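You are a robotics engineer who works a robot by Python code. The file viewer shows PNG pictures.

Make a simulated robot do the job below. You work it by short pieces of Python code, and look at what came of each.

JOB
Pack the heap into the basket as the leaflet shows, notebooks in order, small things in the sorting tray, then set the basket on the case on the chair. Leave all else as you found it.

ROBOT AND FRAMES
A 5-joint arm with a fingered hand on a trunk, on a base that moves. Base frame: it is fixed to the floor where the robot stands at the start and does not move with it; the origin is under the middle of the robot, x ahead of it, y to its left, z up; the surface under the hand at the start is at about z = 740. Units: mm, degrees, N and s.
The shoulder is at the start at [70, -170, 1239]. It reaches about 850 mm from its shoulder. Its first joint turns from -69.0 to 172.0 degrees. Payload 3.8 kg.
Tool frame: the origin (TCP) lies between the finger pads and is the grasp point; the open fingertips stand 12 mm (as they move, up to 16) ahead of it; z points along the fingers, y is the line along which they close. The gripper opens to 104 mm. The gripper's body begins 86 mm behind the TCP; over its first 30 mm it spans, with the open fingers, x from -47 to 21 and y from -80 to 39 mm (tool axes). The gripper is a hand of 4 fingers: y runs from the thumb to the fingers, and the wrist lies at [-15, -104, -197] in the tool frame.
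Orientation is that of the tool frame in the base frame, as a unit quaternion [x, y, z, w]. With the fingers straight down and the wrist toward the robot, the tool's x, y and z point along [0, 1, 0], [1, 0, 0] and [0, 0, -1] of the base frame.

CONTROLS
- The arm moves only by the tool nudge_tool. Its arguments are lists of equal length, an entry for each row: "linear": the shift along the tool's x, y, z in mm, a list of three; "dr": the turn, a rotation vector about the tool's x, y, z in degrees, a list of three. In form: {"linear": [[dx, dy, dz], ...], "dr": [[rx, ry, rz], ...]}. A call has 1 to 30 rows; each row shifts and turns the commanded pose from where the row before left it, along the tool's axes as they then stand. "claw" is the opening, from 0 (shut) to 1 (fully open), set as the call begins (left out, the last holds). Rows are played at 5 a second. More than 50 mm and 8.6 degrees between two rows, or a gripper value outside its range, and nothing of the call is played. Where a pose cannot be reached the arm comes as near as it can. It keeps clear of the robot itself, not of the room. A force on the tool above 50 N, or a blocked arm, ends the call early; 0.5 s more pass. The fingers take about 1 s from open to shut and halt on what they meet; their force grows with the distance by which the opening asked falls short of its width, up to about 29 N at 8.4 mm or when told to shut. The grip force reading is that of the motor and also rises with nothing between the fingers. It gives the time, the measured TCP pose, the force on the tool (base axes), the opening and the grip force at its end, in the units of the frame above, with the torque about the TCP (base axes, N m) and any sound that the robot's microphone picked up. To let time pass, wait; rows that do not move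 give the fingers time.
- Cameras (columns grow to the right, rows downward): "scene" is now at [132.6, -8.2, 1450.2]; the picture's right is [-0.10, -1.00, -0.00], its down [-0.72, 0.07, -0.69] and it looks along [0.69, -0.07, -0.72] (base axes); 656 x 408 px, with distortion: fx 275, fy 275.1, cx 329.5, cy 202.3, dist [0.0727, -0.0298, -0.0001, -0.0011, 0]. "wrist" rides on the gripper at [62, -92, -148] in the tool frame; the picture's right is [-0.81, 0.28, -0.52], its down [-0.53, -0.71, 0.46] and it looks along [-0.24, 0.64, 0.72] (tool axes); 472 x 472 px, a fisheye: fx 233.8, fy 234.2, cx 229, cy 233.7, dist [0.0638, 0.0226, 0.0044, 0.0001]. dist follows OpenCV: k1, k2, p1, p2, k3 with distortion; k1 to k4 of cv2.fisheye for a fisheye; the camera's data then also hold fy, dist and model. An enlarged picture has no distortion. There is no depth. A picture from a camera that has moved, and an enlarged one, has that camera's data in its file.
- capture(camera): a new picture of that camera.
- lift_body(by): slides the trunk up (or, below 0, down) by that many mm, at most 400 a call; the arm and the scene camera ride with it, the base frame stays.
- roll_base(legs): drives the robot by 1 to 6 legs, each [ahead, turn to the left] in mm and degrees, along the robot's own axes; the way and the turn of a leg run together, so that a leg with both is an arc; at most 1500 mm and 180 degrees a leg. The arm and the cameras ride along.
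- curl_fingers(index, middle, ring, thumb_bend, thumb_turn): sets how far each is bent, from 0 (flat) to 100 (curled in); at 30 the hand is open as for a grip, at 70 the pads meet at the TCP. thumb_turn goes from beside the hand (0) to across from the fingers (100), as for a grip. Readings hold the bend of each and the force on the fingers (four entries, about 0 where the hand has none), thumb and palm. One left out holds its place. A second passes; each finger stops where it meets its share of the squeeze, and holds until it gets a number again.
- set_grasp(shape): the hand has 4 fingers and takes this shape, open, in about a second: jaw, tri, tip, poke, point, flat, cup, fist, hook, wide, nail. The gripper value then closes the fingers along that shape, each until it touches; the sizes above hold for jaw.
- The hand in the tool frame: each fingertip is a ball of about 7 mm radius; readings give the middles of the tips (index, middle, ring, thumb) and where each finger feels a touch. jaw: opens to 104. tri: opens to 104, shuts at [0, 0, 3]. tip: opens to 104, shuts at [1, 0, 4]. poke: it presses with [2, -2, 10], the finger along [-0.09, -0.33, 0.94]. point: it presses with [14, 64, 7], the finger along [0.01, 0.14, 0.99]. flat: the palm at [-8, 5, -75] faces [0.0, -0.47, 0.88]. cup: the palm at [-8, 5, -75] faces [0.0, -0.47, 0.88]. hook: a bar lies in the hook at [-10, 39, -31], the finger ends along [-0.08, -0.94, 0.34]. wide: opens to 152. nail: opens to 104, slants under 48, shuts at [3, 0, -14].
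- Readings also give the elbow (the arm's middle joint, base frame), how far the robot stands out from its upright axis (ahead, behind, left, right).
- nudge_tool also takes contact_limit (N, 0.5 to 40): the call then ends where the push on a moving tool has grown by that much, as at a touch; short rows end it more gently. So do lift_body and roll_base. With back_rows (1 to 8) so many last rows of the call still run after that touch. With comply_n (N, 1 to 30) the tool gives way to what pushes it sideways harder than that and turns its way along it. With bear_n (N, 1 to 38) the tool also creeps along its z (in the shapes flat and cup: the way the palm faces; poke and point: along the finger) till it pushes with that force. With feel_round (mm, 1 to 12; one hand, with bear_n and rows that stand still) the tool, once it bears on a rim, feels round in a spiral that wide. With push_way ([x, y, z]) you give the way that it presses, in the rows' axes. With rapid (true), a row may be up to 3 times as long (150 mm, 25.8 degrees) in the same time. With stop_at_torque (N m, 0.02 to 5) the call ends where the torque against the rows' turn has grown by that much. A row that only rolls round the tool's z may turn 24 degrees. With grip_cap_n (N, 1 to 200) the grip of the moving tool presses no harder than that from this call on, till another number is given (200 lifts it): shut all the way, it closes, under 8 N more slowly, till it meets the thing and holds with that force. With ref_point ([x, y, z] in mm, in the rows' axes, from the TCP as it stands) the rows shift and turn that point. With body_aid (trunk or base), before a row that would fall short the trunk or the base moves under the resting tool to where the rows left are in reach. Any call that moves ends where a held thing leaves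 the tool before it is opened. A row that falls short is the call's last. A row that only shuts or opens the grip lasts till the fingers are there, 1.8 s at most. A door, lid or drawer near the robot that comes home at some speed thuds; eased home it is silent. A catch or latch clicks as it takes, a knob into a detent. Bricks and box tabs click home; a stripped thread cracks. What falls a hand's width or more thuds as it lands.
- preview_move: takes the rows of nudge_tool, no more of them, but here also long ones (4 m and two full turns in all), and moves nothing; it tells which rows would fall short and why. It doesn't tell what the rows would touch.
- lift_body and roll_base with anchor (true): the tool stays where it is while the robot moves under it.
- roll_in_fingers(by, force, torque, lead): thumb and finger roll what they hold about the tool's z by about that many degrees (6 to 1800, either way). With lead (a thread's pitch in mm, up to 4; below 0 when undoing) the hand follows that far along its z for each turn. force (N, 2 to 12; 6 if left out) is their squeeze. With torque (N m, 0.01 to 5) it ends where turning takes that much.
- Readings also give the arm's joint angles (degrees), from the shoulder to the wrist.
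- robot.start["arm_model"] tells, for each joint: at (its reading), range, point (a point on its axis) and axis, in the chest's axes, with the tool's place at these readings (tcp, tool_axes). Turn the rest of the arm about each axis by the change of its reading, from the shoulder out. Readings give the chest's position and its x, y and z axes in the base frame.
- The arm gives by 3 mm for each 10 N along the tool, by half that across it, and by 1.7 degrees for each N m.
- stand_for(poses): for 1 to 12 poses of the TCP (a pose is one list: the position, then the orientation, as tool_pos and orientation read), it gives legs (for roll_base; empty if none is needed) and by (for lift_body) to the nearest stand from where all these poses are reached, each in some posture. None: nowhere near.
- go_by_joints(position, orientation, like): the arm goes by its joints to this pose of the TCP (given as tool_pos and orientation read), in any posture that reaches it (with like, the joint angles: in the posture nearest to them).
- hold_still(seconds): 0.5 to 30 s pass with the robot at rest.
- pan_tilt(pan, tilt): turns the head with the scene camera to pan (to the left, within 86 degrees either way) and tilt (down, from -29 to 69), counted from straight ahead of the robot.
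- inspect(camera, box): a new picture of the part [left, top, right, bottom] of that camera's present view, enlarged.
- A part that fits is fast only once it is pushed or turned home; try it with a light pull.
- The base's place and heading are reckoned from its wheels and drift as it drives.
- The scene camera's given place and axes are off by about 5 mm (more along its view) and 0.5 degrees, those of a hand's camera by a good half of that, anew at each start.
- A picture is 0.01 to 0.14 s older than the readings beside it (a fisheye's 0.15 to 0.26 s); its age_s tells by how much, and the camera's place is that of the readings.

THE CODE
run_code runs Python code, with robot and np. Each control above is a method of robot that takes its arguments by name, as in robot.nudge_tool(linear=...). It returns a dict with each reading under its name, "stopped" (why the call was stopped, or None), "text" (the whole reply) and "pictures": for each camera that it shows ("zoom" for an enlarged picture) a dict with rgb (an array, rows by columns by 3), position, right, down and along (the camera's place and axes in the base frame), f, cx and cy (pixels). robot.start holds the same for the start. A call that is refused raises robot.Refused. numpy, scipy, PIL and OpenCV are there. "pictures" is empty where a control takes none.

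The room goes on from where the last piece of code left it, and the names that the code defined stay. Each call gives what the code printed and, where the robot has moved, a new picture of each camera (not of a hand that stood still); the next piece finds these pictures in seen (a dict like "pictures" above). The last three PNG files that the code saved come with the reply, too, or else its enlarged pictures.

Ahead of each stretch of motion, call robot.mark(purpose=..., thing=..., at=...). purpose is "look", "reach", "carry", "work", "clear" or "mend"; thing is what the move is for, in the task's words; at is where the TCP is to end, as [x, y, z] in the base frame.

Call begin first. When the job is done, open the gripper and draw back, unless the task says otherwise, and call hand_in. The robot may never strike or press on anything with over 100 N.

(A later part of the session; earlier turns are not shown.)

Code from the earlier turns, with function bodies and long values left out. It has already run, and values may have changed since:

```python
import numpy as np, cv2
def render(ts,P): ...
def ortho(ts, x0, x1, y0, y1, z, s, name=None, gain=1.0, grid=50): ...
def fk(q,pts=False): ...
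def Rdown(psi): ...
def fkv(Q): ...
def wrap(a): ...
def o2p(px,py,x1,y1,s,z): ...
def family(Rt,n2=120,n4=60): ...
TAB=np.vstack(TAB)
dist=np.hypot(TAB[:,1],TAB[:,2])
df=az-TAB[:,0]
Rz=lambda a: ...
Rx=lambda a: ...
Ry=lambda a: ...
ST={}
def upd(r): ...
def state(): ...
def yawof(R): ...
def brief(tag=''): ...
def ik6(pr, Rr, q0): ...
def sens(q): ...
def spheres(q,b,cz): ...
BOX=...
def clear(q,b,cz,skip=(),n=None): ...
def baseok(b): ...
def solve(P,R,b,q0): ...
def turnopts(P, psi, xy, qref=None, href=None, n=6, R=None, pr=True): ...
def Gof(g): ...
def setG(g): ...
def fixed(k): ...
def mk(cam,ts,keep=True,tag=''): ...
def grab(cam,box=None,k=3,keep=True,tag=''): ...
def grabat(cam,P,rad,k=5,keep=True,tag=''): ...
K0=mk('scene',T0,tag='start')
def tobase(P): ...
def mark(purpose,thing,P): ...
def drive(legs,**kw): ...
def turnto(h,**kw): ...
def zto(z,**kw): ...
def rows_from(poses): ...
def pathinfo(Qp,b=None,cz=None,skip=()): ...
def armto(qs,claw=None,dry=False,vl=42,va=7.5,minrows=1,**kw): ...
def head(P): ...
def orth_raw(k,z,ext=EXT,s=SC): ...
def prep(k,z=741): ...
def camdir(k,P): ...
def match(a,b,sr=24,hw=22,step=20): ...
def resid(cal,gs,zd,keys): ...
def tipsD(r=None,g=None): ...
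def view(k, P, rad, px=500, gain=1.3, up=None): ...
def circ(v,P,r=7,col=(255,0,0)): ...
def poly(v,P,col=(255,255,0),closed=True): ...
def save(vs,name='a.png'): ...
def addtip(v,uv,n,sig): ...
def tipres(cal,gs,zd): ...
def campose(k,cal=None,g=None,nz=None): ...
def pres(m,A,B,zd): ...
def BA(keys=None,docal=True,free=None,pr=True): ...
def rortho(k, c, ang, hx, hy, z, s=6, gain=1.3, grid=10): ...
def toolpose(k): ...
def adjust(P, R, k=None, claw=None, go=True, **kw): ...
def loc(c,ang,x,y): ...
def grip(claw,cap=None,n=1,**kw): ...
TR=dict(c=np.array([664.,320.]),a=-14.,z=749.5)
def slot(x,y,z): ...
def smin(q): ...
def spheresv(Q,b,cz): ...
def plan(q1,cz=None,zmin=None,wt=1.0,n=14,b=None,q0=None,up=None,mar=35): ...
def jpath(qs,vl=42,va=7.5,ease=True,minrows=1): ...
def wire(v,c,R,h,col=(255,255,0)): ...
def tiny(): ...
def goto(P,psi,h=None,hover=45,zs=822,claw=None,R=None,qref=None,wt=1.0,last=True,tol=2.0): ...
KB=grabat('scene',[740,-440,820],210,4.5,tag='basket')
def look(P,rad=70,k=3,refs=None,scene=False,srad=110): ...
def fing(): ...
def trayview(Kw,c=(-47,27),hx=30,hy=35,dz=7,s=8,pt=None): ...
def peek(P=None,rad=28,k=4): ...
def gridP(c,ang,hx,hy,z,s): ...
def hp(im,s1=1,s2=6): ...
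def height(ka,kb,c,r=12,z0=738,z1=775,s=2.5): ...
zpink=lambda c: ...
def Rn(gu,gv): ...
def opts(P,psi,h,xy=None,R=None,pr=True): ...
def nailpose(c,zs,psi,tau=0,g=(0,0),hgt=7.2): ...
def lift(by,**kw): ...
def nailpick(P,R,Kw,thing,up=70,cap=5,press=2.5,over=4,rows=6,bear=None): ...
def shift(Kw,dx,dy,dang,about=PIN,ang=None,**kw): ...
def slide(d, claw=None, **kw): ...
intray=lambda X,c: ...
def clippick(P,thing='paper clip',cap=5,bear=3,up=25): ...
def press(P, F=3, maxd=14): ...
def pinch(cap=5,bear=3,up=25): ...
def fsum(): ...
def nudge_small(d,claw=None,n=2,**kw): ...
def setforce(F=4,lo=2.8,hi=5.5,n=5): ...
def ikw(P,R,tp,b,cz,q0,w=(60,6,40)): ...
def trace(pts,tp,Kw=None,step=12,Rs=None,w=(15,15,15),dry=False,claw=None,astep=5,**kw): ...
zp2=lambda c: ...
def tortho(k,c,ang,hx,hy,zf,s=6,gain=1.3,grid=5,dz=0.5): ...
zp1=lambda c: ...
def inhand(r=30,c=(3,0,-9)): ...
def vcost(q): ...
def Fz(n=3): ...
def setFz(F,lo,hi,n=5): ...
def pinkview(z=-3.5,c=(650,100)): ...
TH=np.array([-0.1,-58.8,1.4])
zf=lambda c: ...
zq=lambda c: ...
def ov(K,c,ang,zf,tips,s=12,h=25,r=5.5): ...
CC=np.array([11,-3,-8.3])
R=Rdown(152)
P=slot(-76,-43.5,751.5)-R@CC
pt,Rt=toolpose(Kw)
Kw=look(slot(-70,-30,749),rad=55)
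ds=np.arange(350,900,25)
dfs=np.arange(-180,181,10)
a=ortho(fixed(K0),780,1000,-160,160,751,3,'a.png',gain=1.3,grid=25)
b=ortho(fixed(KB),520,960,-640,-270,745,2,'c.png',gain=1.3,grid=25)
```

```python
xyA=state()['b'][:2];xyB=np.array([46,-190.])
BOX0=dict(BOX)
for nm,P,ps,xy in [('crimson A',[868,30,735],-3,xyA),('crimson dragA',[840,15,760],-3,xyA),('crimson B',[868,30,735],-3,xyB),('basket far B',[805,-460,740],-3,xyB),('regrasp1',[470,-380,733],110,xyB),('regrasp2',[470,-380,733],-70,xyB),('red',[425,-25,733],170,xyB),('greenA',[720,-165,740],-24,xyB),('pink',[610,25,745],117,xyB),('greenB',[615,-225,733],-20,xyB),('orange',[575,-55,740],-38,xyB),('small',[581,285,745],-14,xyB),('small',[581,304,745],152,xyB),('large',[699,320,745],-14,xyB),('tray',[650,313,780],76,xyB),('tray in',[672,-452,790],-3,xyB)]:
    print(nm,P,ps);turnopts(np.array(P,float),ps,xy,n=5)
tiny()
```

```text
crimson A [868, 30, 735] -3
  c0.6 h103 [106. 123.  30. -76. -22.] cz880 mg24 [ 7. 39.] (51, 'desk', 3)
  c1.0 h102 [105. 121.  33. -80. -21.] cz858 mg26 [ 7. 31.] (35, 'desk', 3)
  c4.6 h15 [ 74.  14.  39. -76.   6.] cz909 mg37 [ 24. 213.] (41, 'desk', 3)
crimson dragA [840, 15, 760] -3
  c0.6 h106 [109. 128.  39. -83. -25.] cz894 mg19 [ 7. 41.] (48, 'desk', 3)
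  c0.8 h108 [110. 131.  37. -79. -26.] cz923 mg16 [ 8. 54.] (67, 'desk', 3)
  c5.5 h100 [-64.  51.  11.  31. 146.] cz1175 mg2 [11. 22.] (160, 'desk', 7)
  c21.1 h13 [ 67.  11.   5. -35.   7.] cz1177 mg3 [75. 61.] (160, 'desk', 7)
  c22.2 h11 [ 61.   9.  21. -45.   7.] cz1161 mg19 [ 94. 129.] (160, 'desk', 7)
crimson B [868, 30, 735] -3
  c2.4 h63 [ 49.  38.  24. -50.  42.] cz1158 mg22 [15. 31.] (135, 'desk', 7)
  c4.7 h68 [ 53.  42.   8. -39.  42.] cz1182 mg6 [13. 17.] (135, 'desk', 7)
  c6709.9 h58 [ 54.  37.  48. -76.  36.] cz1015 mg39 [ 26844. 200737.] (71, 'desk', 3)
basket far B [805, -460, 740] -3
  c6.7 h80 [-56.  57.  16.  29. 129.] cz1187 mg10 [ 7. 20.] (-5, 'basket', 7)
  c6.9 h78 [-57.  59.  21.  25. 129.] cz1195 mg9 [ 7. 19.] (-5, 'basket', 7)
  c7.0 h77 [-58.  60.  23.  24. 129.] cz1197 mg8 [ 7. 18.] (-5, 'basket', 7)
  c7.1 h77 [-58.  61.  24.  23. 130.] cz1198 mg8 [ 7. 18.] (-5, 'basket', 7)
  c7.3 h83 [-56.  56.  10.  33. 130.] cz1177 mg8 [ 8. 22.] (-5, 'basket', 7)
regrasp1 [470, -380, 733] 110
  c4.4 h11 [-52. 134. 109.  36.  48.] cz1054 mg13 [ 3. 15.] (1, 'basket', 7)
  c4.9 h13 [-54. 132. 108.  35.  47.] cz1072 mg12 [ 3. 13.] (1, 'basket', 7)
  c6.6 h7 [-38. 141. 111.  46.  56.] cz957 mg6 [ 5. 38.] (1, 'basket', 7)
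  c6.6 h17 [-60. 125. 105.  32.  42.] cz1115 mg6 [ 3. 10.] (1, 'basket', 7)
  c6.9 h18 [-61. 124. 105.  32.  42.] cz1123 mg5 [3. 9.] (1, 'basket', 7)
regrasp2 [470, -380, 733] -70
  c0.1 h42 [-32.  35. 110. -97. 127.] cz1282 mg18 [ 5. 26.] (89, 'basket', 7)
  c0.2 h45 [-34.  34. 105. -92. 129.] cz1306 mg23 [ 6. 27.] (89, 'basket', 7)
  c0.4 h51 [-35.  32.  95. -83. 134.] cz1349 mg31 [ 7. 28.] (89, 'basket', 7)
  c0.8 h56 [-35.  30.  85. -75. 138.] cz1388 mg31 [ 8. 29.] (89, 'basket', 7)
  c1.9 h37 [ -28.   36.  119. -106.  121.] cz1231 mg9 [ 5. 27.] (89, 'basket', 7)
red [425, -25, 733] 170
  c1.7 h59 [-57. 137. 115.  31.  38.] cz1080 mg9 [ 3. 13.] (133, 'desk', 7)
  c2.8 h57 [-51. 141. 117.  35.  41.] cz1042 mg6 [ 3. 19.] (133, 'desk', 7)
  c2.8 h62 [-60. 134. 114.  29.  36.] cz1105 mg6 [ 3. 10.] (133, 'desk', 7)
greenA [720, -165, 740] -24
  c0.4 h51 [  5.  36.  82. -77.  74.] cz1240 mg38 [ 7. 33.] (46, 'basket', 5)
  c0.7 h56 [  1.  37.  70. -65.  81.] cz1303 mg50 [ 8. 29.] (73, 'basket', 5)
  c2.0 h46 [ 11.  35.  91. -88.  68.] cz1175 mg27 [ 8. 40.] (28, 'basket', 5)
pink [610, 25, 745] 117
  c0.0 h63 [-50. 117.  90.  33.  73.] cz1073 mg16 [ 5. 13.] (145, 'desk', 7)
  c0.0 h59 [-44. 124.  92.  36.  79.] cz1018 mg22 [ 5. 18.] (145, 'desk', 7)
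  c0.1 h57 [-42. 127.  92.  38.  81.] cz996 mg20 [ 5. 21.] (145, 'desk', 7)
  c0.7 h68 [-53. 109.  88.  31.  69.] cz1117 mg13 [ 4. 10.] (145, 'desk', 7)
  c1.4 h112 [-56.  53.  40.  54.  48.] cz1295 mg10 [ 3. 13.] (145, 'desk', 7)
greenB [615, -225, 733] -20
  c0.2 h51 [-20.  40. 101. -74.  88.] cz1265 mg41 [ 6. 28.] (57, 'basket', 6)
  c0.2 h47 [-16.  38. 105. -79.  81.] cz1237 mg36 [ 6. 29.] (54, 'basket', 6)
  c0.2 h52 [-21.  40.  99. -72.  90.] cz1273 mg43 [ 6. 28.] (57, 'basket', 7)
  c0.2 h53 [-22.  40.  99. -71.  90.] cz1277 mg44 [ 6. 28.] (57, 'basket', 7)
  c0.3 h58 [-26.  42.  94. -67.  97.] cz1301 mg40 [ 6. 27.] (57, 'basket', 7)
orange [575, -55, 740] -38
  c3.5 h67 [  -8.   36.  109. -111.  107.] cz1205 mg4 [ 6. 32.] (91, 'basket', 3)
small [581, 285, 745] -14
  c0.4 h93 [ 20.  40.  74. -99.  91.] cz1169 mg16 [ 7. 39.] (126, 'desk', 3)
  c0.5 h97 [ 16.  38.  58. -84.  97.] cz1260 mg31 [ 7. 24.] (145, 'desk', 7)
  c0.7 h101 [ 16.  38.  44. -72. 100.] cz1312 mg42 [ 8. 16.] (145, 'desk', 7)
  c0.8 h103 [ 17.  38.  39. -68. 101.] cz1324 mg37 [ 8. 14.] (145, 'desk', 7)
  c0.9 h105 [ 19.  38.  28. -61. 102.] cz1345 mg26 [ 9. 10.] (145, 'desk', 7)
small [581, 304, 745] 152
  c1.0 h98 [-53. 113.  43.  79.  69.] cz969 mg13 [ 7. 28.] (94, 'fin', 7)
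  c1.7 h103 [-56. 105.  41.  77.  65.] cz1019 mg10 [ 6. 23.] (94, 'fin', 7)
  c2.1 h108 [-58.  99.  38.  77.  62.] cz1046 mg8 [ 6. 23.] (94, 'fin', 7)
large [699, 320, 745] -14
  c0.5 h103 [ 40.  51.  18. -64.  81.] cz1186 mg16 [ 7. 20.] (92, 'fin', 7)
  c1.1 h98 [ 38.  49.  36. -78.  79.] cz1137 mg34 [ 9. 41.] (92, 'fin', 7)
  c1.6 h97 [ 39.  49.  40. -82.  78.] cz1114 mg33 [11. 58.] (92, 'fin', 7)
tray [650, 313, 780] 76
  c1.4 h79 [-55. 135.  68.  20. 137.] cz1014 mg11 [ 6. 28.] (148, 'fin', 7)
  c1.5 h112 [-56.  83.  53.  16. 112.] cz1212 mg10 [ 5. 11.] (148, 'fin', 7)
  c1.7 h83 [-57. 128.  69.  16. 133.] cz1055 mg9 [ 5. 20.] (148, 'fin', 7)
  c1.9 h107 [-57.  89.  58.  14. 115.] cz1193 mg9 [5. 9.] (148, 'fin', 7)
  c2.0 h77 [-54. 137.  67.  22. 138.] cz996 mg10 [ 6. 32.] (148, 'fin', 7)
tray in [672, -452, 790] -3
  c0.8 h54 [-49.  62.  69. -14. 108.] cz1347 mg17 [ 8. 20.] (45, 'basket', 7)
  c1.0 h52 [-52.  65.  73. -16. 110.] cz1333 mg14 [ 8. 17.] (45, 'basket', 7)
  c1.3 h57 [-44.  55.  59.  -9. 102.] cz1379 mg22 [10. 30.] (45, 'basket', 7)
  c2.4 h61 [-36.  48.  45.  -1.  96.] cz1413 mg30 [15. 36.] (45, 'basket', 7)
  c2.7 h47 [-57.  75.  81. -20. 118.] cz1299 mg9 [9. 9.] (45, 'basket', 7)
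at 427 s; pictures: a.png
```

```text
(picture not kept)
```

```python
def sensv(Q):
    p0,R0,_=fkv(Q);J=np.zeros((len(Q),6,5))
    for i in range(5):
        d=np.zeros(5);d[i]=.01;p,R,_=fkv(Q+d);J[:,:3,i]=(p-p0)/.01
        D=R@R0.transpose(0,2,1);J[:,3:,i]=np.degrees(np.c_[D[:,2,1]-D[:,1,2],D[:,0,2]-D[:,2,0],D[:,1,0]-D[:,0,1]]/2)/.01
    Ji=np.linalg.inv(J[:,[0,1,3,4,5]]+1e-9*np.eye(5))*np.array([10,10,2,2,5])
    return np.abs(Ji).max((1,2)),np.abs(np.einsum('nj,njk->nk',J[:,2],Ji)).max(1)
S0=np.zeros(len(TAB));S1=S0.copy()
for i in range(0,len(TAB),50000): S0[i:i+50000],S1[i:i+50000]=sensv(TAB[i:i+50000,4:9])
def okbase(xy):
    x,y=xy[...,0],xy[...,1]
    return (x<=48)&(x>-200)&(y<370)&(np.hypot(x-300,y+550)>=438)&(np.hypot(x-305,y-757)>=438)
def basecost(b0,B):
    d=B[:,:2]-b0[:2];L=np.hypot(*d.T);a=np.degrees(np.arctan2(d[:,1],d[:,0]));T=lambda x:np.where(abs(x)>1.5,1.2+abs(x)/30,0)
    c=np.minimum(T(wrap(a-b0[2]))+T(wrap(B[:,2]-a)),T(wrap(a+180-b0[2]))+T(wrap(B[:,2]-a-180)))+1.5+L/200
    return np.where(L<10,T(wrap(B[:,2]-b0[2])),c)
def cands(P,psi,skip=('fin',),mg=6,smax=12,czmin=935,czmax=1400,okb=okbase,nsph=8):
    h=wrap(psi-TAB[:,0]);c,s_=np.cos(np.radians(h)),np.sin(np.radians(h))
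    xy=np.c_[P[0]-(c*TAB[:,1]-s_*TAB[:,2]),P[1]-(s_*TAB[:,1]+c*TAB[:,2])];cz=P[2]-TAB[:,3]
    m=okb(xy)&(TAB[:,9]>=mg)&(S0<smax)&(cz>czmin)&(cz<czmax)&(h>-70)&(h<125);i=np.where(m)[0]
    B=np.c_[xy[i],h[i]];Q=TAB[i,4:9];p,R,Pj=fkv(Q);cl=np.full(len(i),1e3)
    pts=[(Pj[:,1],70)]+[(Pj[:,1]+(Pj[:,2]-Pj[:,1])*t,62) for t in(.35,.7,1)]+[(Pj[:,2]+(Pj[:,3]-Pj[:,2])*t,52) for t in(.25,.5,.75,1)]
    for X,r in pts[:nsph]:
        W=np.c_[B[:,0]+c[i]*X[:,0]-s_[i]*X[:,1],B[:,1]+s_[i]*X[:,0]+c[i]*X[:,1],X[:,2]+cz[i]]
        for k,(lo,hi) in BOX.items():
            if k not in skip: cl=np.minimum(cl,np.linalg.norm(np.maximum(np.maximum(np.array(lo)-W,W-np.array(hi)),0),axis=1)-r)
    own=np.maximum(0,15-TAB[i,9])*.3+np.maximum(0,S0[i]-6)*.5+np.maximum(0,S1[i]-25)*.05+np.maximum(0,40-cl)*.15
    return dict(B=B,Q=Q,cz=cz[i],own=own,i=i,cl=cl)
def showc(C,j,c=None):
    print('  ',('c%.1f'%c) if c is not None else '','b',np.round(C['B'][j]).astype(int),'q',np.round(C['Q'][j]).astype(int),'cz%.0f mg%.0f s%.0f/%.0f cl%.0f'%(C['cz'][j],TAB[C['i'][j],9],S0[C['i'][j]],S1[C['i'][j]],C['cl'][j]))
def stands(P,psi,b0=None,q0=None,n=5,**kw):
    s=state();b0=s['b'] if b0 is None else np.array(b0,float);q0=s['q'] if q0 is None else np.array(q0,float);C=cands(P,psi,**kw)
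    c=C['own']+basecost(b0,C['B'])+np.abs(C['Q']-q0).max(1)/40;o=np.argsort(c);out=[]
    while len(o) and len(out)<n:
        j=o[0];out.append(j);showc(C,j,c[j]);o=o[(np.abs(C['Q'][o]-C['Q'][j]).max(1)>22)|(np.hypot(*(C['B'][o,:2]-C['B'][j,:2]).T)>90)]
    return [dict(b=C['B'][j],q=C['Q'][j],cz=C['cz'][j]) for j in out]
for P,ps in [([868,30,735],-3),([840,15,760],-3),([805,-460,740],-3)]:
    print(P,ps);stands(P,ps,n=6,nsph=7)
```

```text
[868, 30, 735] -3
   c13.1 b [ 43 152 104] q [110 127   8 -52 -27] cz1022 mg6 s11/49 cl147
   c13.9 b [   0 -181   66] q [ 68  48  32 -73  28] cz936 mg30 s9/72 cl73
   c14.0 b [  19 -210   69] q [ 60  45  14 -51  37] cz1093 mg12 s12/28 cl152
   c14.1 b [-26   1  48] q [ 77  40   8 -52  14] cz1001 mg6 s11/55 cl145
   c14.8 b [ -19 -124   64] q [ 71  49   8 -51  24] cz1026 mg6 s9/46 cl148
   c14.9 b [ 47 245  90] q [112 119   8 -55 -33] cz1009 mg6 s10/61 cl146
[840, 15, 760] -3
   c10.4 b [ 41 148 108] q [111 131  34 -76 -27] cz942 mg16 s9/66 cl84
   c11.1 b [-52 -37  50] q [ 77  41  26 -70  15] cz939 mg24 s10/58 cl102
   c11.2 b [ 37 239  93] q [112 121  30 -76 -32] cz937 mg26 s8/55 cl92
   c11.7 b [ -26 -227   74] q [ 70  55  30 -75  28] cz935 mg28 s8/43 cl91
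   c12.0 b [ -46 -132   62] q [ 73  48  28 -71  21] cz944 mg26 s8/53 cl99
   c12.4 b [ 46 153 106] q [117 134  10 -48 -33] cz1112 mg8 s12/29 cl178
[805, -460, 740] -3
   c12.9 b [  47 -188   76] q [-58  60  24  23 129] cz1198 mg8 s7/18 cl32
   c16.9 b [  46 -191   92] q [125 130  14 -53 -48] cz1112 mg12 s10/28 cl13
   c20.0 b [  47 -909   92] q [ 53  53  20 -62  54] cz1080 mg18 s11/40 cl6
   c21.5 b [  47 -101   76] q [121 118  10 -58 -48] cz1042 mg8 s10/51 cl8
   c25.6 b [  23 -199   92] q [116 123  32 -76 -37] cz937 mg24 s9/73 cl-31
at 427 s; pictures: none, as the robot has not moved
```

```python
for P,ps in [([833,36,735],27),([825,50,735],35),([815,55,735],25)]:
    print(P,ps);turnopts(np.array(P,float),ps,xyA,n=3)
b=state()['b'].copy()
for h in (62.4,80,95):
  for ps in (50,70,90):
    for pit in (0,15):
        R0=Rz(0)@Ry(-pit)@Rdown(ps)@Rx(-10 if (Rdown(ps)@Rx(-10)@[0,1,0])[2]>0 else 10)
        T0=np.array([858,92,758.]);P0=T0-R0@TH;bb=np.r_[b[:2],h]
        q,cz,e=solve(P0,R0,bb,np.array([-55,70,30,40,90.]))
        if e>.5: print(h,ps,pit,'no');continue
        q1,e1,a=ikw(T0+[-105,25,-4],R0,TH,bb,cz,q,w=(15,15,15));Rd=Rz(h)@fk(q1)[1]
        print(h,ps,pit,np.round(q),'cz%.0f'%cz,'vc%.2f'%vcost(q)[0],'end',np.round(q1),np.round(a),'idx z %.0f'%(Rd@[0,118,0])[2],'ring z %.0f'%(Rd@[-30,118,0])[2],'toolz',np.round(R0[:,2],2))
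```

```text
[833, 36, 735] 27
  c0.3 h82 [-50.  63.  21.  35. 108.] cz1189 mg16 [ 6. 19.] (135, 'desk', 7)
  c0.4 h84 [-50.  62.  18.  37. 108.] cz1186 mg16 [ 7. 20.] (135, 'desk', 7)
  c0.6 h77 [-52.  68.  32.  28. 109.] cz1190 mg14 [ 6. 16.] (135, 'desk', 7)
[825, 50, 735] 35
  c0.2 h77 [-51.  68.  32.  32. 102.] cz1191 mg15 [ 6. 16.] (135, 'desk', 7)
  c0.3 h81 [-49.  64.  23.  38. 101.] cz1191 mg17 [ 6. 19.] (135, 'desk', 7)
  c0.3 h83 [-49.  63.  20.  40. 101.] cz1190 mg17 [ 6. 19.] (135, 'desk', 7)
[815, 55, 735] 25
  c0.2 h81 [-50.  62.  32.  24. 108.] cz1230 mg16 [ 6. 15.] (135, 'desk', 7)
  c0.2 h82 [-49.  61.  29.  25. 107.] cz1230 mg17 [ 6. 16.] (135, 'desk', 7)
  c0.2 h83 [-48.  60.  27.  27. 107.] cz1231 mg18 [ 6. 16.] (135, 'desk', 7)
62.4 50 0 [-45.  97.  39.  41. 105.] cz1029 vc0.10 end [-48.  97.  42.  65. 115.] [12. 25. -7.] idx z -0 ring z -12 toolz [ 0.1  0.1 -1. ]
62.4 50 15 [-32.  81.  52.  20.  79.] cz1120 vc0.19 end [-46.  89.  55.  43.  98.] [13. 26. -7.] idx z 13 ring z 7 toolz [ 0.4  0.1 -0.9]
62.4 70 0 no
62.4 70 15 [-36.  88.  46.  41.  73.] cz1073 vc0.13 end [-43.  91.  48.  64.  86.] [ 2. 28. -7.] idx z 26 ring z 20 toolz [ 0.3  0.2 -0.9]
62.4 90 0 no
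62.4 90 15 [-41.  97.  36.  65.  67.] cz1005 vc0.07 end [-41.  96.  40.  86.  79.] [-7. 27. -6.] idx z 34 ring z 29 toolz [ 0.2  0.2 -0.9]
80 50 0 [-43.  80.   6.  62. 100.] cz1049 vc0.04 end [-44.  77.   9.  87. 109.] [ 8. 28. -7.] idx z 8 ring z -6 toolz [ 0.1  0.1 -1. ]
80 50 15 [-23.  65.   8.  47.  70.] cz1184 vc0.13 end [-24.  62.   3.  79.  79.] [-5. 28. -6.] idx z 48 ring z 42 toolz [ 0.4  0.1 -0.9]
80 70 0 no
80 70 15 [-33.  72.   8.  64.  67.] cz1118 vc0.08 end [-29.  68.   3.  94.  74.] [-12.  26.  -5.] idx z 52 ring z 47 toolz [ 0.3  0.2 -0.9]
80 90 0 no
80 90 15 no
95 50 0 no
95 50 15 no
95 70 0 no
95 70 15 no
95 90 0 no
95 90 15 no
at 427 s; pictures: none, as the robot has not moved
```

```python
for P,ps in [([865,25,735],10),([860,28,735],15),([850,30,735],15),([850,30,735],22),([840,35,735],15),([840,35,735],22),([830,35,735],10)]:
    print(P,ps);stands(np.array(P,float),ps,n=2,smax=14)
```

```text
[865, 25, 735] 10
   c7.2 b [ 47 146  86] q [-60  65  20  30 131] cz1150 mg6 s7/22 cl135
   c11.3 b [ 48 140  98] q [121 124  10 -54 -46] cz1071 mg8 s9/37 cl135
[860, 28, 735] 15
   c6.0 b [ 45 152  81] q [-58  69  26  28 125] cz1158 mg8 s6/20 cl135
   c9.2 b [47 59 93] q [-59  63  24  24 130] cz1179 mg7 s7/19 cl135
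[850, 30, 735] 15
   c5.4 b [ 48 150  86] q [-55  63  20  30 122] cz1177 mg11 s7/20 cl135
   c9.4 b [45 54 92] q [-59  64  30  19 130] cz1195 mg7 s7/17 cl135
[850, 30, 735] 22
   c4.5 b [ 48 146  82] q [-53  66  22  33 115] cz1171 mg13 s6/20 cl135
   c4.6 b [ 45 152  62] q [-60  89  50  17 123] cz1135 mg6 s6/12 cl135
[840, 35, 735] 15
   c4.9 b [ 47 150  84] q [-54  63  26  25 120] cz1199 mg12 s6/18 cl135
   c8.8 b [47 55 93] q [-57  60  30  17 128] cz1216 mg9 s8/16 cl135
[840, 35, 735] 22
   c4.0 b [ 48 153  84] q [-51  63  20  33 113] cz1187 mg15 s6/20 cl135
   c4.4 b [ 48 150  62] q [-59  88  54  13 122] cz1151 mg7 s6/10 cl135
[830, 35, 735] 10
   c5.4 b [ 47 152  91] q [-53  55  16  28 124] cz1208 mg13 s7/18 cl135
   c7.0 b [ 46 144  80] q [-58  67  40  12 127] cz1213 mg8 s8/14 cl135
at 427 s; pictures: none, as the robot has not moved
```

```python
R0=Ry(-13)@Rdown(70)@Rx(5)
print((R0@[0,118,0])[2],(R0@[-30,118,0])[2],R0[:,2])
if (Rdown(70)@Rx(5)@[0,1,0])[2]<0: R0=Ry(-13)@Rdown(70)@Rx(-5)
print((R0@[0,118,0])[2],(R0@[-30,118,0])[2],R0[:,2])
T0=np.array([862,90,758.]);P0=T0-R0@TH
q,cz,e=solve(P0,R0,state()['b'],np.array([-36,88,46,41,73.]));print(q,cz,e)
q1,e1,a=ikw(T0+[-78,17,-4],R0,TH,state()['b'],cz,q,w=(15,15,15));Rd=Rz(state()['b'][2])@fk(q1)[1];print(q1,a,(Rd@[0,118,0])[2],(Rd@[-30,118,0])[2])
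HELD=[[0,55,-5,25],[0,-55,-5,20],[-25,10,-35,25]]
W=plan(q,cz=state()['cz']+30,zmin=820);pathinfo(jpath(np.vstack([state()['q'],W])),cz=state()['cz']+30)
```

```text
-0.9766773135040856 5.364868060644108 [ 0.2 -0.1 -1. ]
19.06490210945199 25.406447483600182 [ 0.3  0.1 -1. ]
[-42.6  94.9  43.1  43.8  81.1] 1046.2911298610097 2.492573757382831e-12
[-45.7  95.8  43.5  63.   90.5] [ 1.7 21.3 -5.2] 15.204383600051525 10.961293979166978
rows 13 z 823..910 tilt max 15 clear (32, 'fin', 11)
at 427 s; pictures: none, as the robot has not moved
```

```python
mark('reach','crimson notebook',P0)
lift(30)
armto(plan(q,zmin=820),claw=1);brief()
lift(cz+25-state()['cz']);brief();fing()
Kw=look(np.array([880,40,751.]),rad=110,k=2.5)
pt,Rt=toolpose(Kw);print('thumb',pt+Rt@TH)
print([height(K0,Kw,c) for c in [(865,-60),(900,70),(880,-30)]])
save([rortho(Kw,(870,30),0,120,150,751,3,1.3,25)],'a.png')
```

```text
rows 13 z 824..911 tilt max 15 clear (33, 'fin', 11)
 stop: None p [879.6 145.9 910.6] yaw 71.8 z [14.3  4.8] b [ 45.3 143.6  62.4] cz 1188.2 q [-42.6  94.8  43.1  43.9  81. ] F [0.6, -0.8, 0.0] w 102.9 gf 0.0 
 stop: None p [880.  145.1 793.5] yaw 71.6 z [14.6  4.8] b [ 44.  143.9  62.4] cz 1073.3 q [-42.6  94.8  43.2  43.8  80.9] F [0.5, -0.6, 0.1] w 102.9 gf 0.0 
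  ff [0.0, 0.1, 0.1, 0.0, 0.0, 0.0] touch None tips [0.5, 58.4, 2.6] [-0.2, -60.2, 2.1]
look [4, 0, 0] G [1.85, -1.11, -0.44] nz [ 1.  -0.1  1.7] tool [881.2 144.  793.9] 71.7
thumb [863.3  89.  783.1]
[(739.0, 0.0), (751.0, 0.97), (750.4, 0.73)]
at 433 s; pictures: scene, wrist, a.png
```

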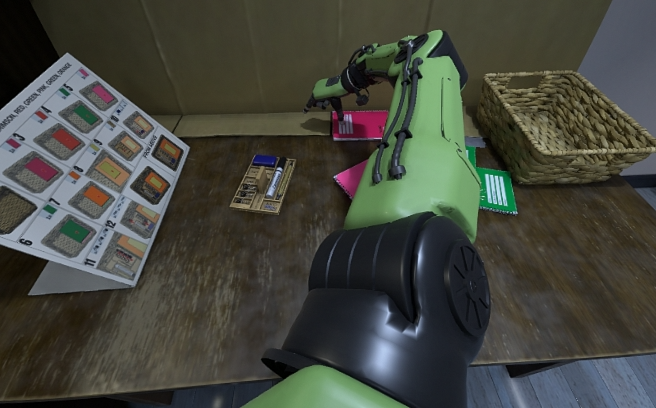

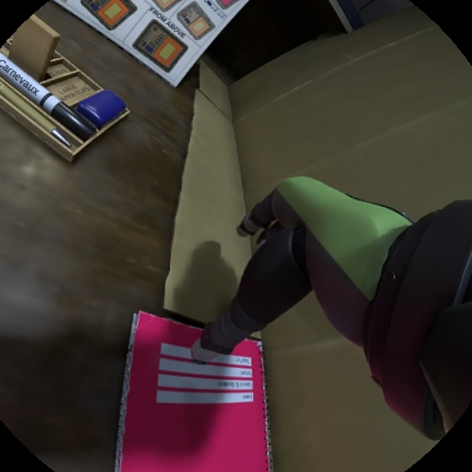

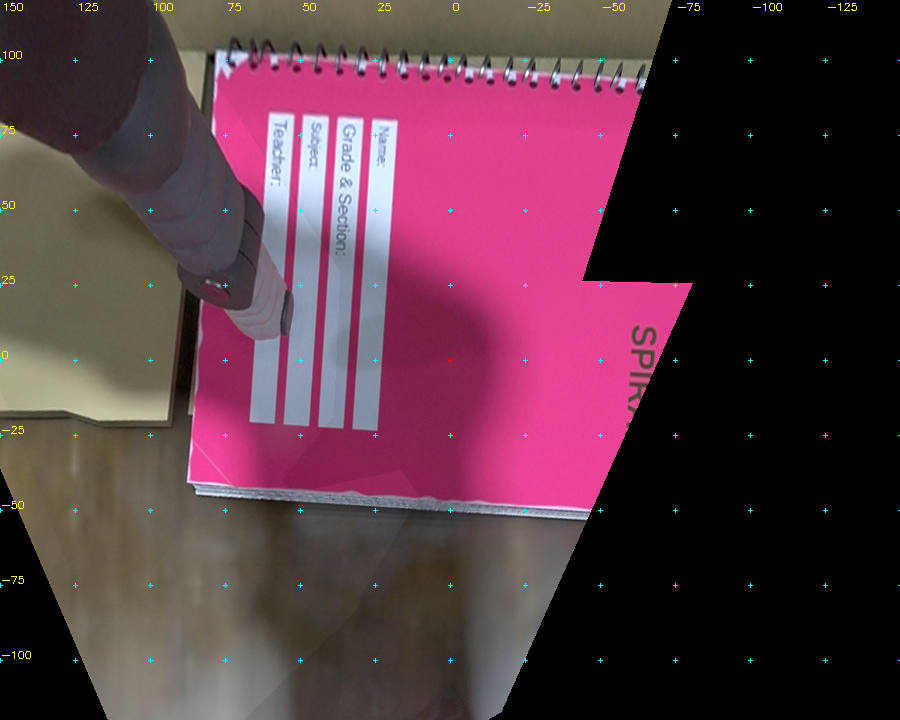

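```python
mark('work','crimson notebook',[803,160,765])
lift(-29,contact_limit=4.5);brief();fing()
s=state();x0=s['p']+s['R']@TH;print(x0)
trace([x0+[-20,4.5,-1],x0+[-40,9,-3]],TH,step=10,contact_limit=15);brief();fing()
Kw=look(np.array([860,40,751.]),rad=110,k=2.5)
pt,Rt=toolpose(Kw);print('thumb',pt+Rt@TH)
save([rortho(Kw,(870,30),0,120,150,751,3,1.3,25)],'a.png')
```

```text
stop: the force on the tool changed by as much as was asked; the commanded pose is now the measured one p [881.2 145.  769. ] yaw 71.5 z [14.7  4.1] b [ 45.2 143.9  62.4] cz 1046.1 q [-43.1  95.4  43.   43.7  81.4] F [1.2, -0.8, 1.0] w 100.5 gf 0.0 
  ff [0.1, 0.0, 0.0, 0.0, 1.1, 0.0] touch [None, None, None, [0.3, -59.5, 8.1]] tips [0.5, 58.4, 2.6] [-0.3, -59.3, 2.2]
[863.2  90.  758.7]
trace rows 6 lean max [ 0.9 11.3  2.7] err 0.3 last [ 0.9 11.3 -2.7] q [-45.1  96.1  42.5  54.5  86.7] dq max 2.1
 stop: None p [839.7 156.5 764.5] yaw 74.4 z [3.5 7. ] b [ 45.7 144.   62.4] cz 1046.1 q [-45.   95.9  42.6  54.7  86.5] F [-0.3, 0.7, -0.7] w 98.7 gf 0.1 
  ff [0.0, 0.1, 0.1, 0.0, 0.3, 0.1] touch None tips [0.5, 58.4, 2.6] [2.8, -63.9, -1.4]
look [17, 0, 0] G [1.86, -1.16, -0.45] nz [ 0.2 -1.5  0.6] tool [839.5 154.2 765. ] 74.3
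thumb [823.9  98.3 755.7]
at 438 s; pictures: scene, wrist, a.png
```

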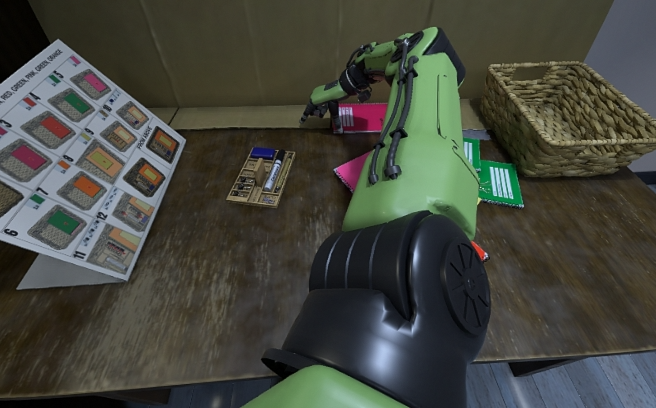

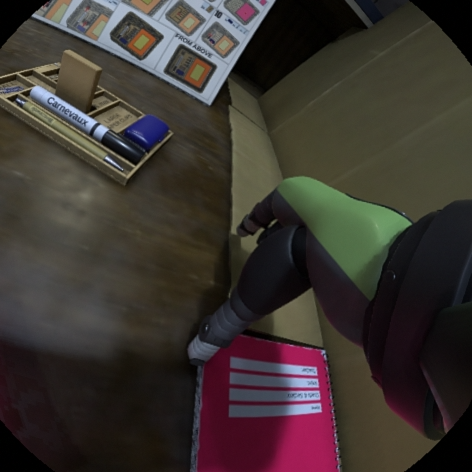

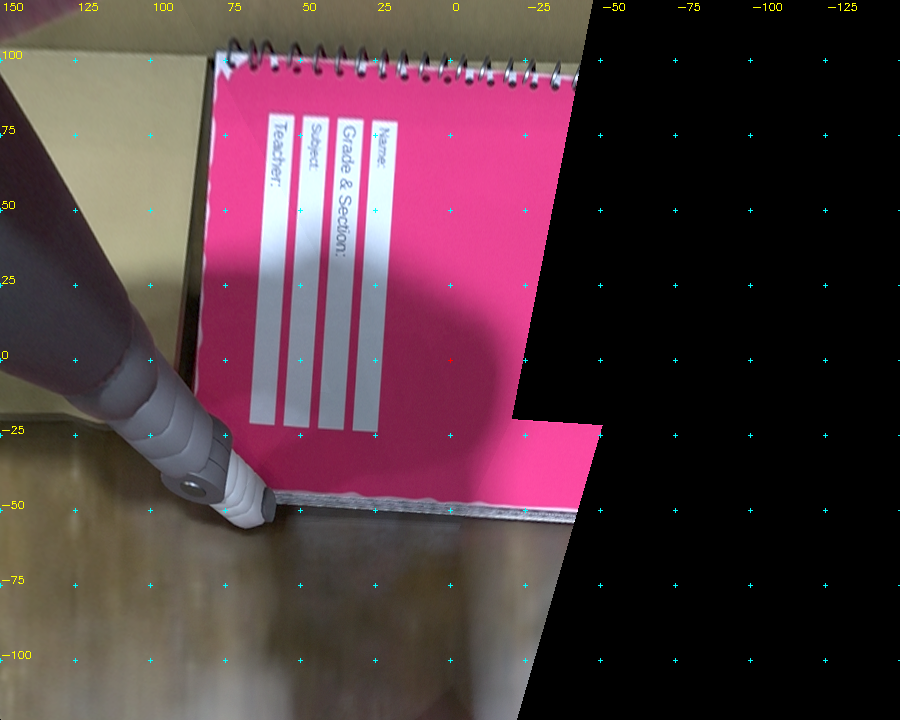

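```python
mark('mend','crimson notebook',[885,143,765])
s=state();x0=s['p']+s['R']@TH
trace([x0+[0,0,9],[866,89,764],[866,89,757]],TH,step=[9,18,5]);brief();fing()
SLP=TH.copy()
for i in range(5):
    f=ST['r']['finger forces'][4]
    if f>6.5: break
    lift(-2.0);brief();fing()
```

```text
trace rows 6 lean max [ 1.2 12.   2.8] err 0.3 last [ -1.2 -12.    2.8] q [-42.6  94.7  43.   43.5  80.4] dq max 4.2
 stop: None p [883.2 144.  769.2] yaw 71.3 z [14.9  4.2] b [ 44.9 144.1  62.4] cz 1046.2 q [-42.8  95.1  42.9  43.3  81.1] F [0.5, 0.4, 4.8] w 97.1 gf 0.0 
  ff [0.0, 0.0, 0.0, 0.0, 4.0, 0.0] touch [None, None, None, [3.2, -67.7, 7.6]] tips [0.5, 58.4, 2.6] [0.1, -62.0, 0.5]
 stop: None p [883.3 144.3 768.3] yaw 71.1 z [15.   3.8] b [ 45.3 144.6  62.4] cz 1046.7 q [-43.2  95.3  43.2  42.7  81.2] F [-1.3, 1.1, 7.5] w 97.8 gf 0.0 
  ff [0.1, 0.0, 0.0, 0.0, 7.5, 0.0] touch [None, None, None, [3.3, -68.0, 6.0]] tips [0.5, 58.4, 2.6] [-0.7, -60.8, 1.7]
at 441 s; pictures: scene, wrist
```

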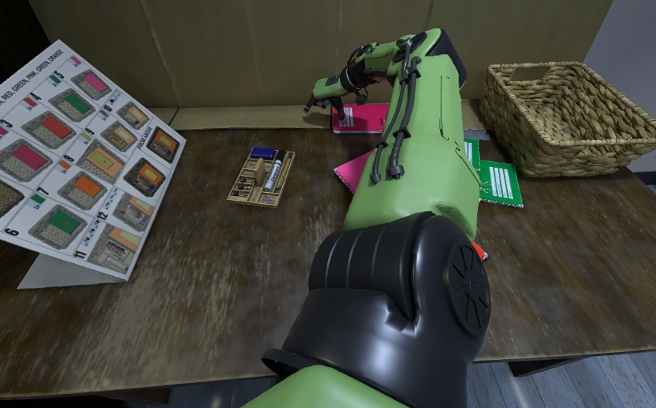

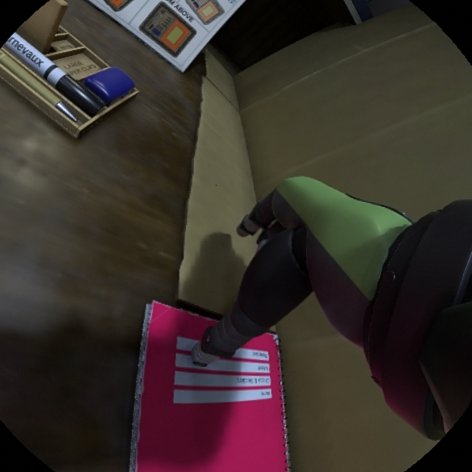

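```python
lift(7)
upd(robot.set_grasp(shape='wide'));brief();r=ST['r'];print(r['fingertips'],r['bend'])
Kw=look(np.array([880,120,775.]),rad=120,k=2.5)
pt,Rt=toolpose(Kw);T=np.array(r['fingertips'])
save([view(Kw,pt+Rt@T[3],50,500,1.6),view(Kw,pt+Rt@T[0],60,500,2.0)],'a.png')
ks=grabat('scene',pt+[0,0,30],130,4,keep=False);save([view(ks,pt+[0,0,40],130,700,1.8)],'b.png')
```

```text
stop: None p [883.1 142.8 771.4] yaw 71.7 z [15.1  4.7] b [ 44.5 143.7  62.4] cz 1050.6 q [-42.4  94.6  43.   43.4  80.4] F [-0.3, 0.7, 0.7] w 150.6 gf 0.0 
[[6.4, 81.9, -13.8], [-10.3, 77.3, -10.3], [-27.0, 75.7, -12.0], [-0.1, -82.8, -14.7]] [14.0, 20.0, 19.0, 0.0, 100.0]
look [100, 40, 0] G [1.83, -1.12, -0.45] nz [-0.3 -0.5 -0.4] tool [882.6 142.  772.9] 71.6
at 445 s; pictures: scene, wrist, a.png, b.png
```

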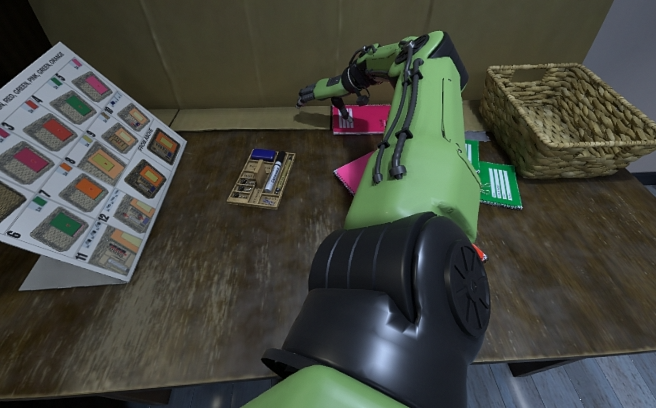

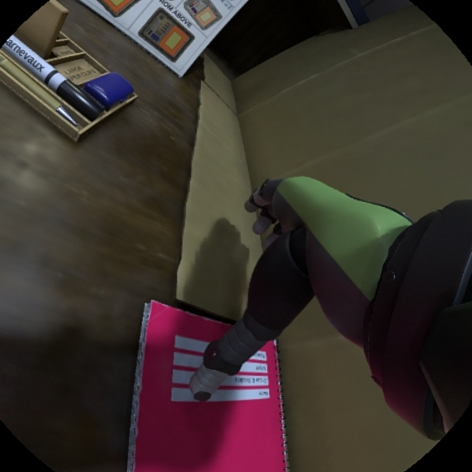

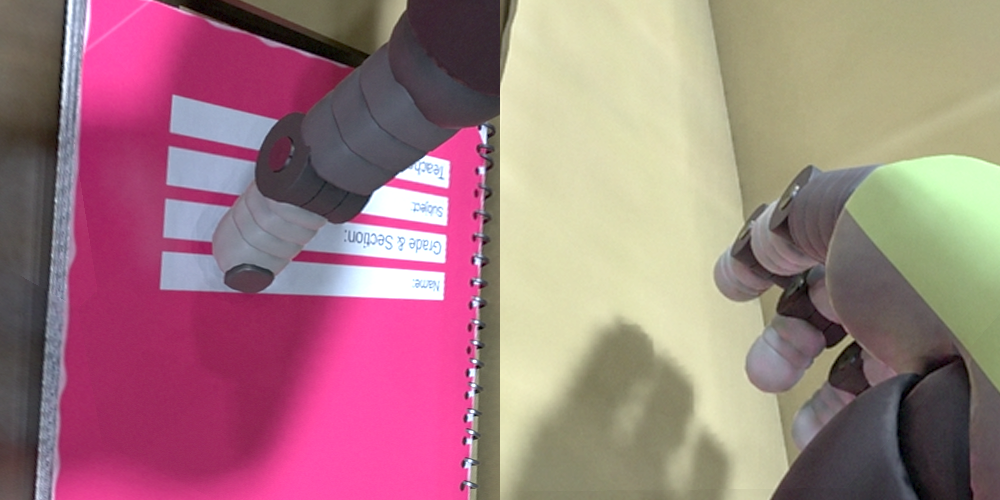

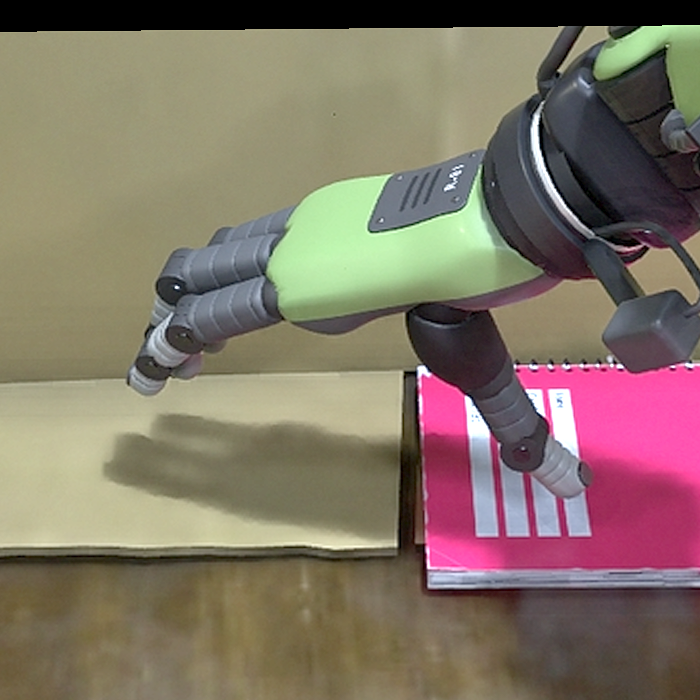

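```python
def toolortho(k,x,y0,y1,z0,z1,s=5,pose=None,gain=1.8):
    pt,Rt=pose;W=int((y1-y0)*s);H=int((z1-z0)*s);u,v=np.meshgrid(np.arange(W),np.arange(H))
    P=np.dstack([np.full(u.shape,float(x)),y1-u/s,z0+v/s])@Rt.T+pt
    im=(255*np.clip(render(fixed(k),P)/255.*gain,0,1)**0.7).astype(np.uint8).copy()
    for y in range(int(np.ceil(y0/10))*10,int(y1),10):
        cv2.putText(im,'%d'%y,(int((y1-y)*s),10),0,0.35,(255,255,0),1)
        for z in range(int(np.ceil(z0/10))*10,int(z1),10):
            cv2.drawMarker(im,(int((y1-y)*s),int((z-z0)*s)),(0,255,255),cv2.MARKER_CROSS,4,1)
            cv2.putText(im,'%d'%z,(1,int((z-z0)*s)),0,0.35,(255,255,0),1)
    return im
ks=grabat('scene',pt+[0,0,30],110,6,keep=False)
a=toolortho(ks,7,-115,115,-130,20,5,(pt,Rt));save([a],'a.png')
a=toolortho(ks,14,-115,115,-130,20,5,(pt,Rt));save([a],'b.png')
```

```text
at 445 s; pictures: a.png, b.png
```

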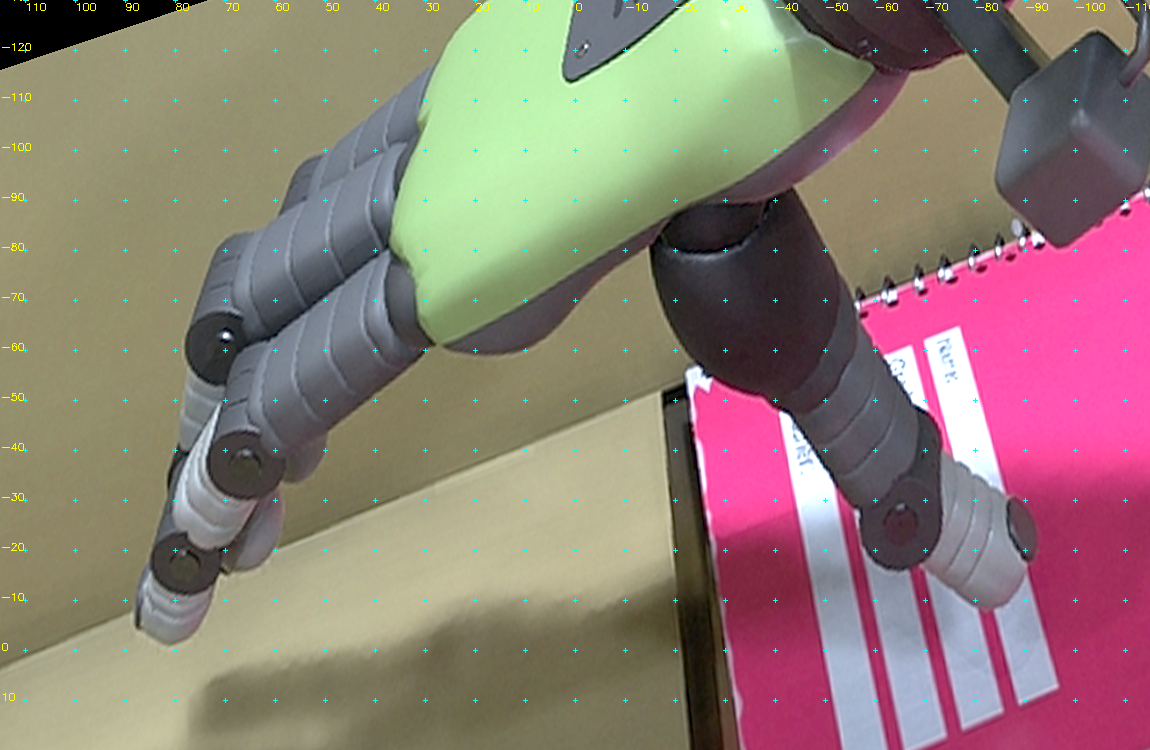

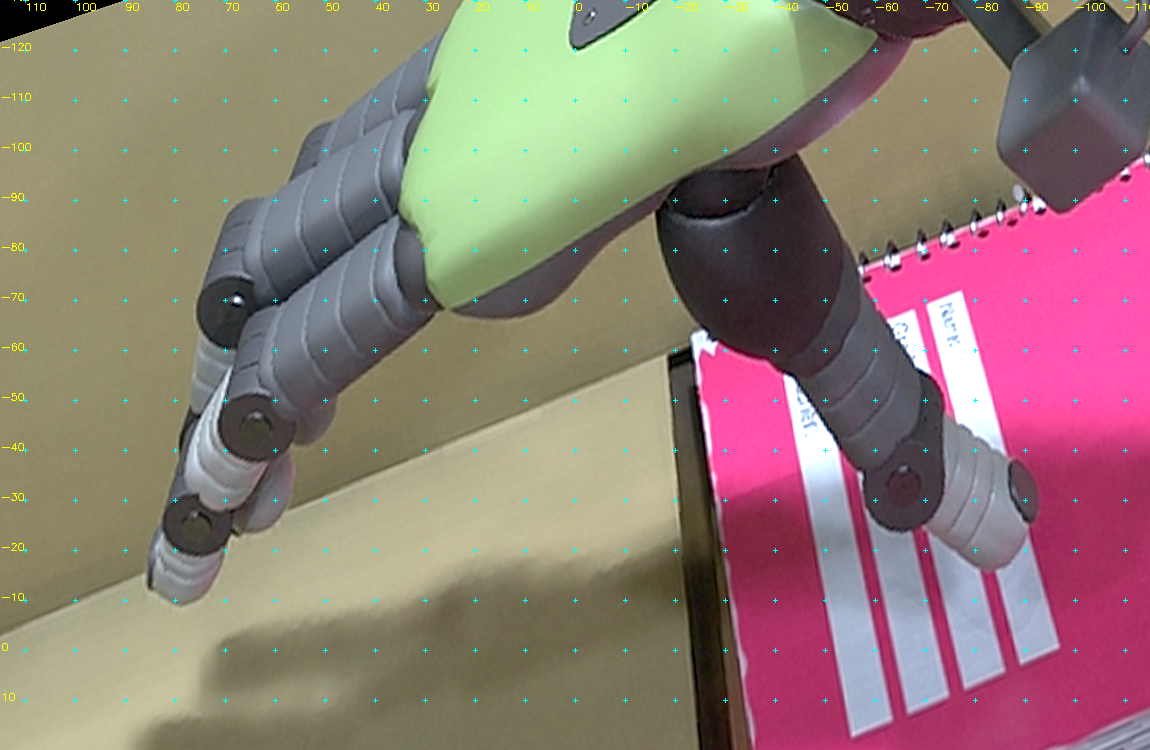

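```python
TW=np.array([-0.1,-82.8,-14.7]);SLP=TW.copy()
s=state();x0=s['p']+s['R']@TW;print(x0)
mark('work','crimson notebook',[810,185,745])
Rg=Rz(6)@s['R'];P=np.array([866,86,757.])-Rg@TW
q=adjust(P,Rg,go=False);pp,RR=fk(q);Rd=Rz(s['b'][2])@RR
print('z after swing',pp[2]+s['cz']+(Rd@TW)[2],'fingers',[np.round(P+Rd@np.array(t)) for t in ST['r']['fingertips'][:3]])
```

```text
[853.5  64.  771.9]
adjust [  4.1  24.7 -14.9] rot [ 0. -0.  6.] dq [ 0.5  5.5 -4.9  9.4  1.5] dz 57.1 e 0.00
z after swing 830.528189882605 fingers [array([895., 246., 782.]), array([911., 238., 781.]), array([926., 232., 786.])]
at 445 s; pictures: none, as the robot has not moved
```

```python
trace([[864,85,764],[864,85,758]],TW,step=[14,6]);brief();fing()
for i in range(5):
    f=ST['r']['finger forces'][4]
    if f>6: break
    lift(-float(np.clip((8.5-f)/3,1.5,2.8)));brief();fing()
print([np.round(state()['p']+state()['R']@np.array(t)) for t in ST['r']['fingertips']])
```

```text
trace rows 3 lean max [2.2 6.9 1. ] err 0.2 last [-2.2 -6.9  1. ] q [-38.7  92.6  49.9  31.3  74.6] dq max 5.4
 stop: None p [896.1 164.5 762.9] yaw 71.0 z [22.  4.] b [ 44.4 143.9  62.4] cz 1050.6 q [-38.8  92.8  50.2  30.7  74.9] F [0.9, -0.1, 1.7] w 151.7 gf 0.0 
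  ff [0.1, 0.0, 0.0, 0.0, 0.2, 0.0] touch None tips [6.1, 82.8, -14.7] [0.0, -84.2, -15.6]
 stop: None p [895.6 164.  761.1] yaw 71.0 z [22.   3.7] b [ 44.1 143.5  62.4] cz 1047.3 q [-39.1  93.   50.2  30.7  75.1] F [-0.5, 0.0, 2.8] w 151.9 gf 0.1 
  ff [0.1, 0.0, 0.0, 0.0, 2.3, 0.0] touch [None, None, None, [1.9, -85.6, -8.8]] tips [6.1, 82.8, -14.7] [0.0, -84.2, -15.6]
 stop: None p [893.9 164.6 759.4] yaw 70.9 z [22.   3.6] b [ 44.3 144.6  62.4] cz 1047.0 q [-39.3  93.3  50.1  30.8  75.4] F [0.5, -0.2, 3.3] w 151.9 gf 0.1 
  ff [0.0, 0.0, 0.0, 0.0, 3.1, 0.0] touch [None, None, None, [1.8, -84.8, -9.6]] tips [6.1, 82.8, -14.7] [0.3, -83.7, -15.8]
 stop: None p [895.  164.2 758. ] yaw 71.0 z [22.   3.4] b [ 44.3 144.6  62.4] cz 1047.2 q [-39.4  93.3  50.3  30.3  75.3] F [0.7, 0.1, 4.7] w 151.9 gf 0.0 
  ff [0.1, 0.1, 0.0, 0.0, 4.7, 0.0] touch [None, None, None, [0.9, -84.9, -11.1]] tips [6.1, 82.8, -14.7] [-0.5, -83.7, -15.9]
 stop: None p [897.2 165.6 757.2] yaw 71.0 z [21.9  3.3] b [ 44.3 144.1  62.4] cz 1042.8 q [-39.7  93.6  50.   30.7  75.6] F [0.6, 0.9, 6.9] w 151.9 gf 0.1 
  ff [0.0, 0.1, 0.0, 0.0, 6.8, 0.0] touch [None, None, None, [0.7, -85.1, -11.5]] tips [6.1, 82.8, -14.7] [-0.5, -83.7, -15.9]
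[array([913., 244., 784.]), array([929., 238., 789.]), array([942., 230., 798.]), array([865.,  87., 756.])]
at 449 s; pictures: scene, wrist
```

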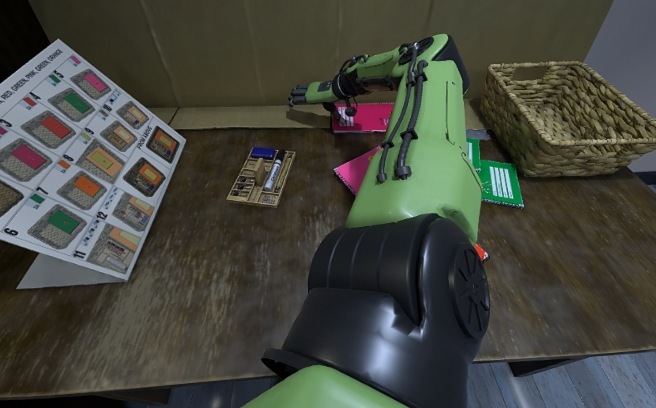

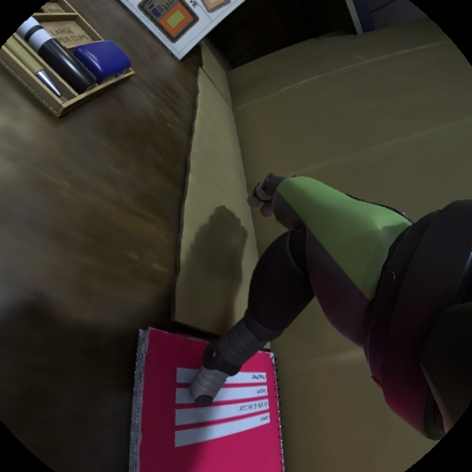

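```python
s=state();x0=s['p']+s['R']@TW
trace([x0+[-20,4.5,-1],x0+[-40,9,-3]],TW,step=10);brief();fing()
Kw=look(np.array([860,40,751.]),rad=110,k=2.5)
pt,Rt=toolpose(Kw);print('thumb',pt+Rt@TW)
save([rortho(Kw,(870,30),0,120,150,751,3,1.3,25)],'a.png')
```

```text
trace rows 6 lean max [ 2.7 13.7  1.9] err 0.4 last [ 2.7 13.7 -1.9] q [-44.5  96.3  48.6  43.1  85.4] dq max 2.2
 stop: None p [849.6 175.1 746.1] yaw 72.4 z [8.8 6.1] b [ 45.2 144.2  62.4] cz 1043.5 q [-44.   95.6  49.1  42.9  84.7] F [-0.1, -0.7, 1.2] w 151.9 gf 0.0 
  ff [0.1, 0.1, 0.0, 0.0, 1.3, 0.0] touch [None, None, None, [5.8, -81.6, -8.7]] tips [6.1, 82.8, -14.7] [6.1, -81.3, -13.3]
look [4, 0, 0] G [1.88, -1.17, -0.45] nz [ 0.7 -0.6  0.9] tool [851.3 173.  747. ] 72.4
thumb [824.3  93.4 749.4]
at 450 s; pictures: scene, wrist, a.png
```

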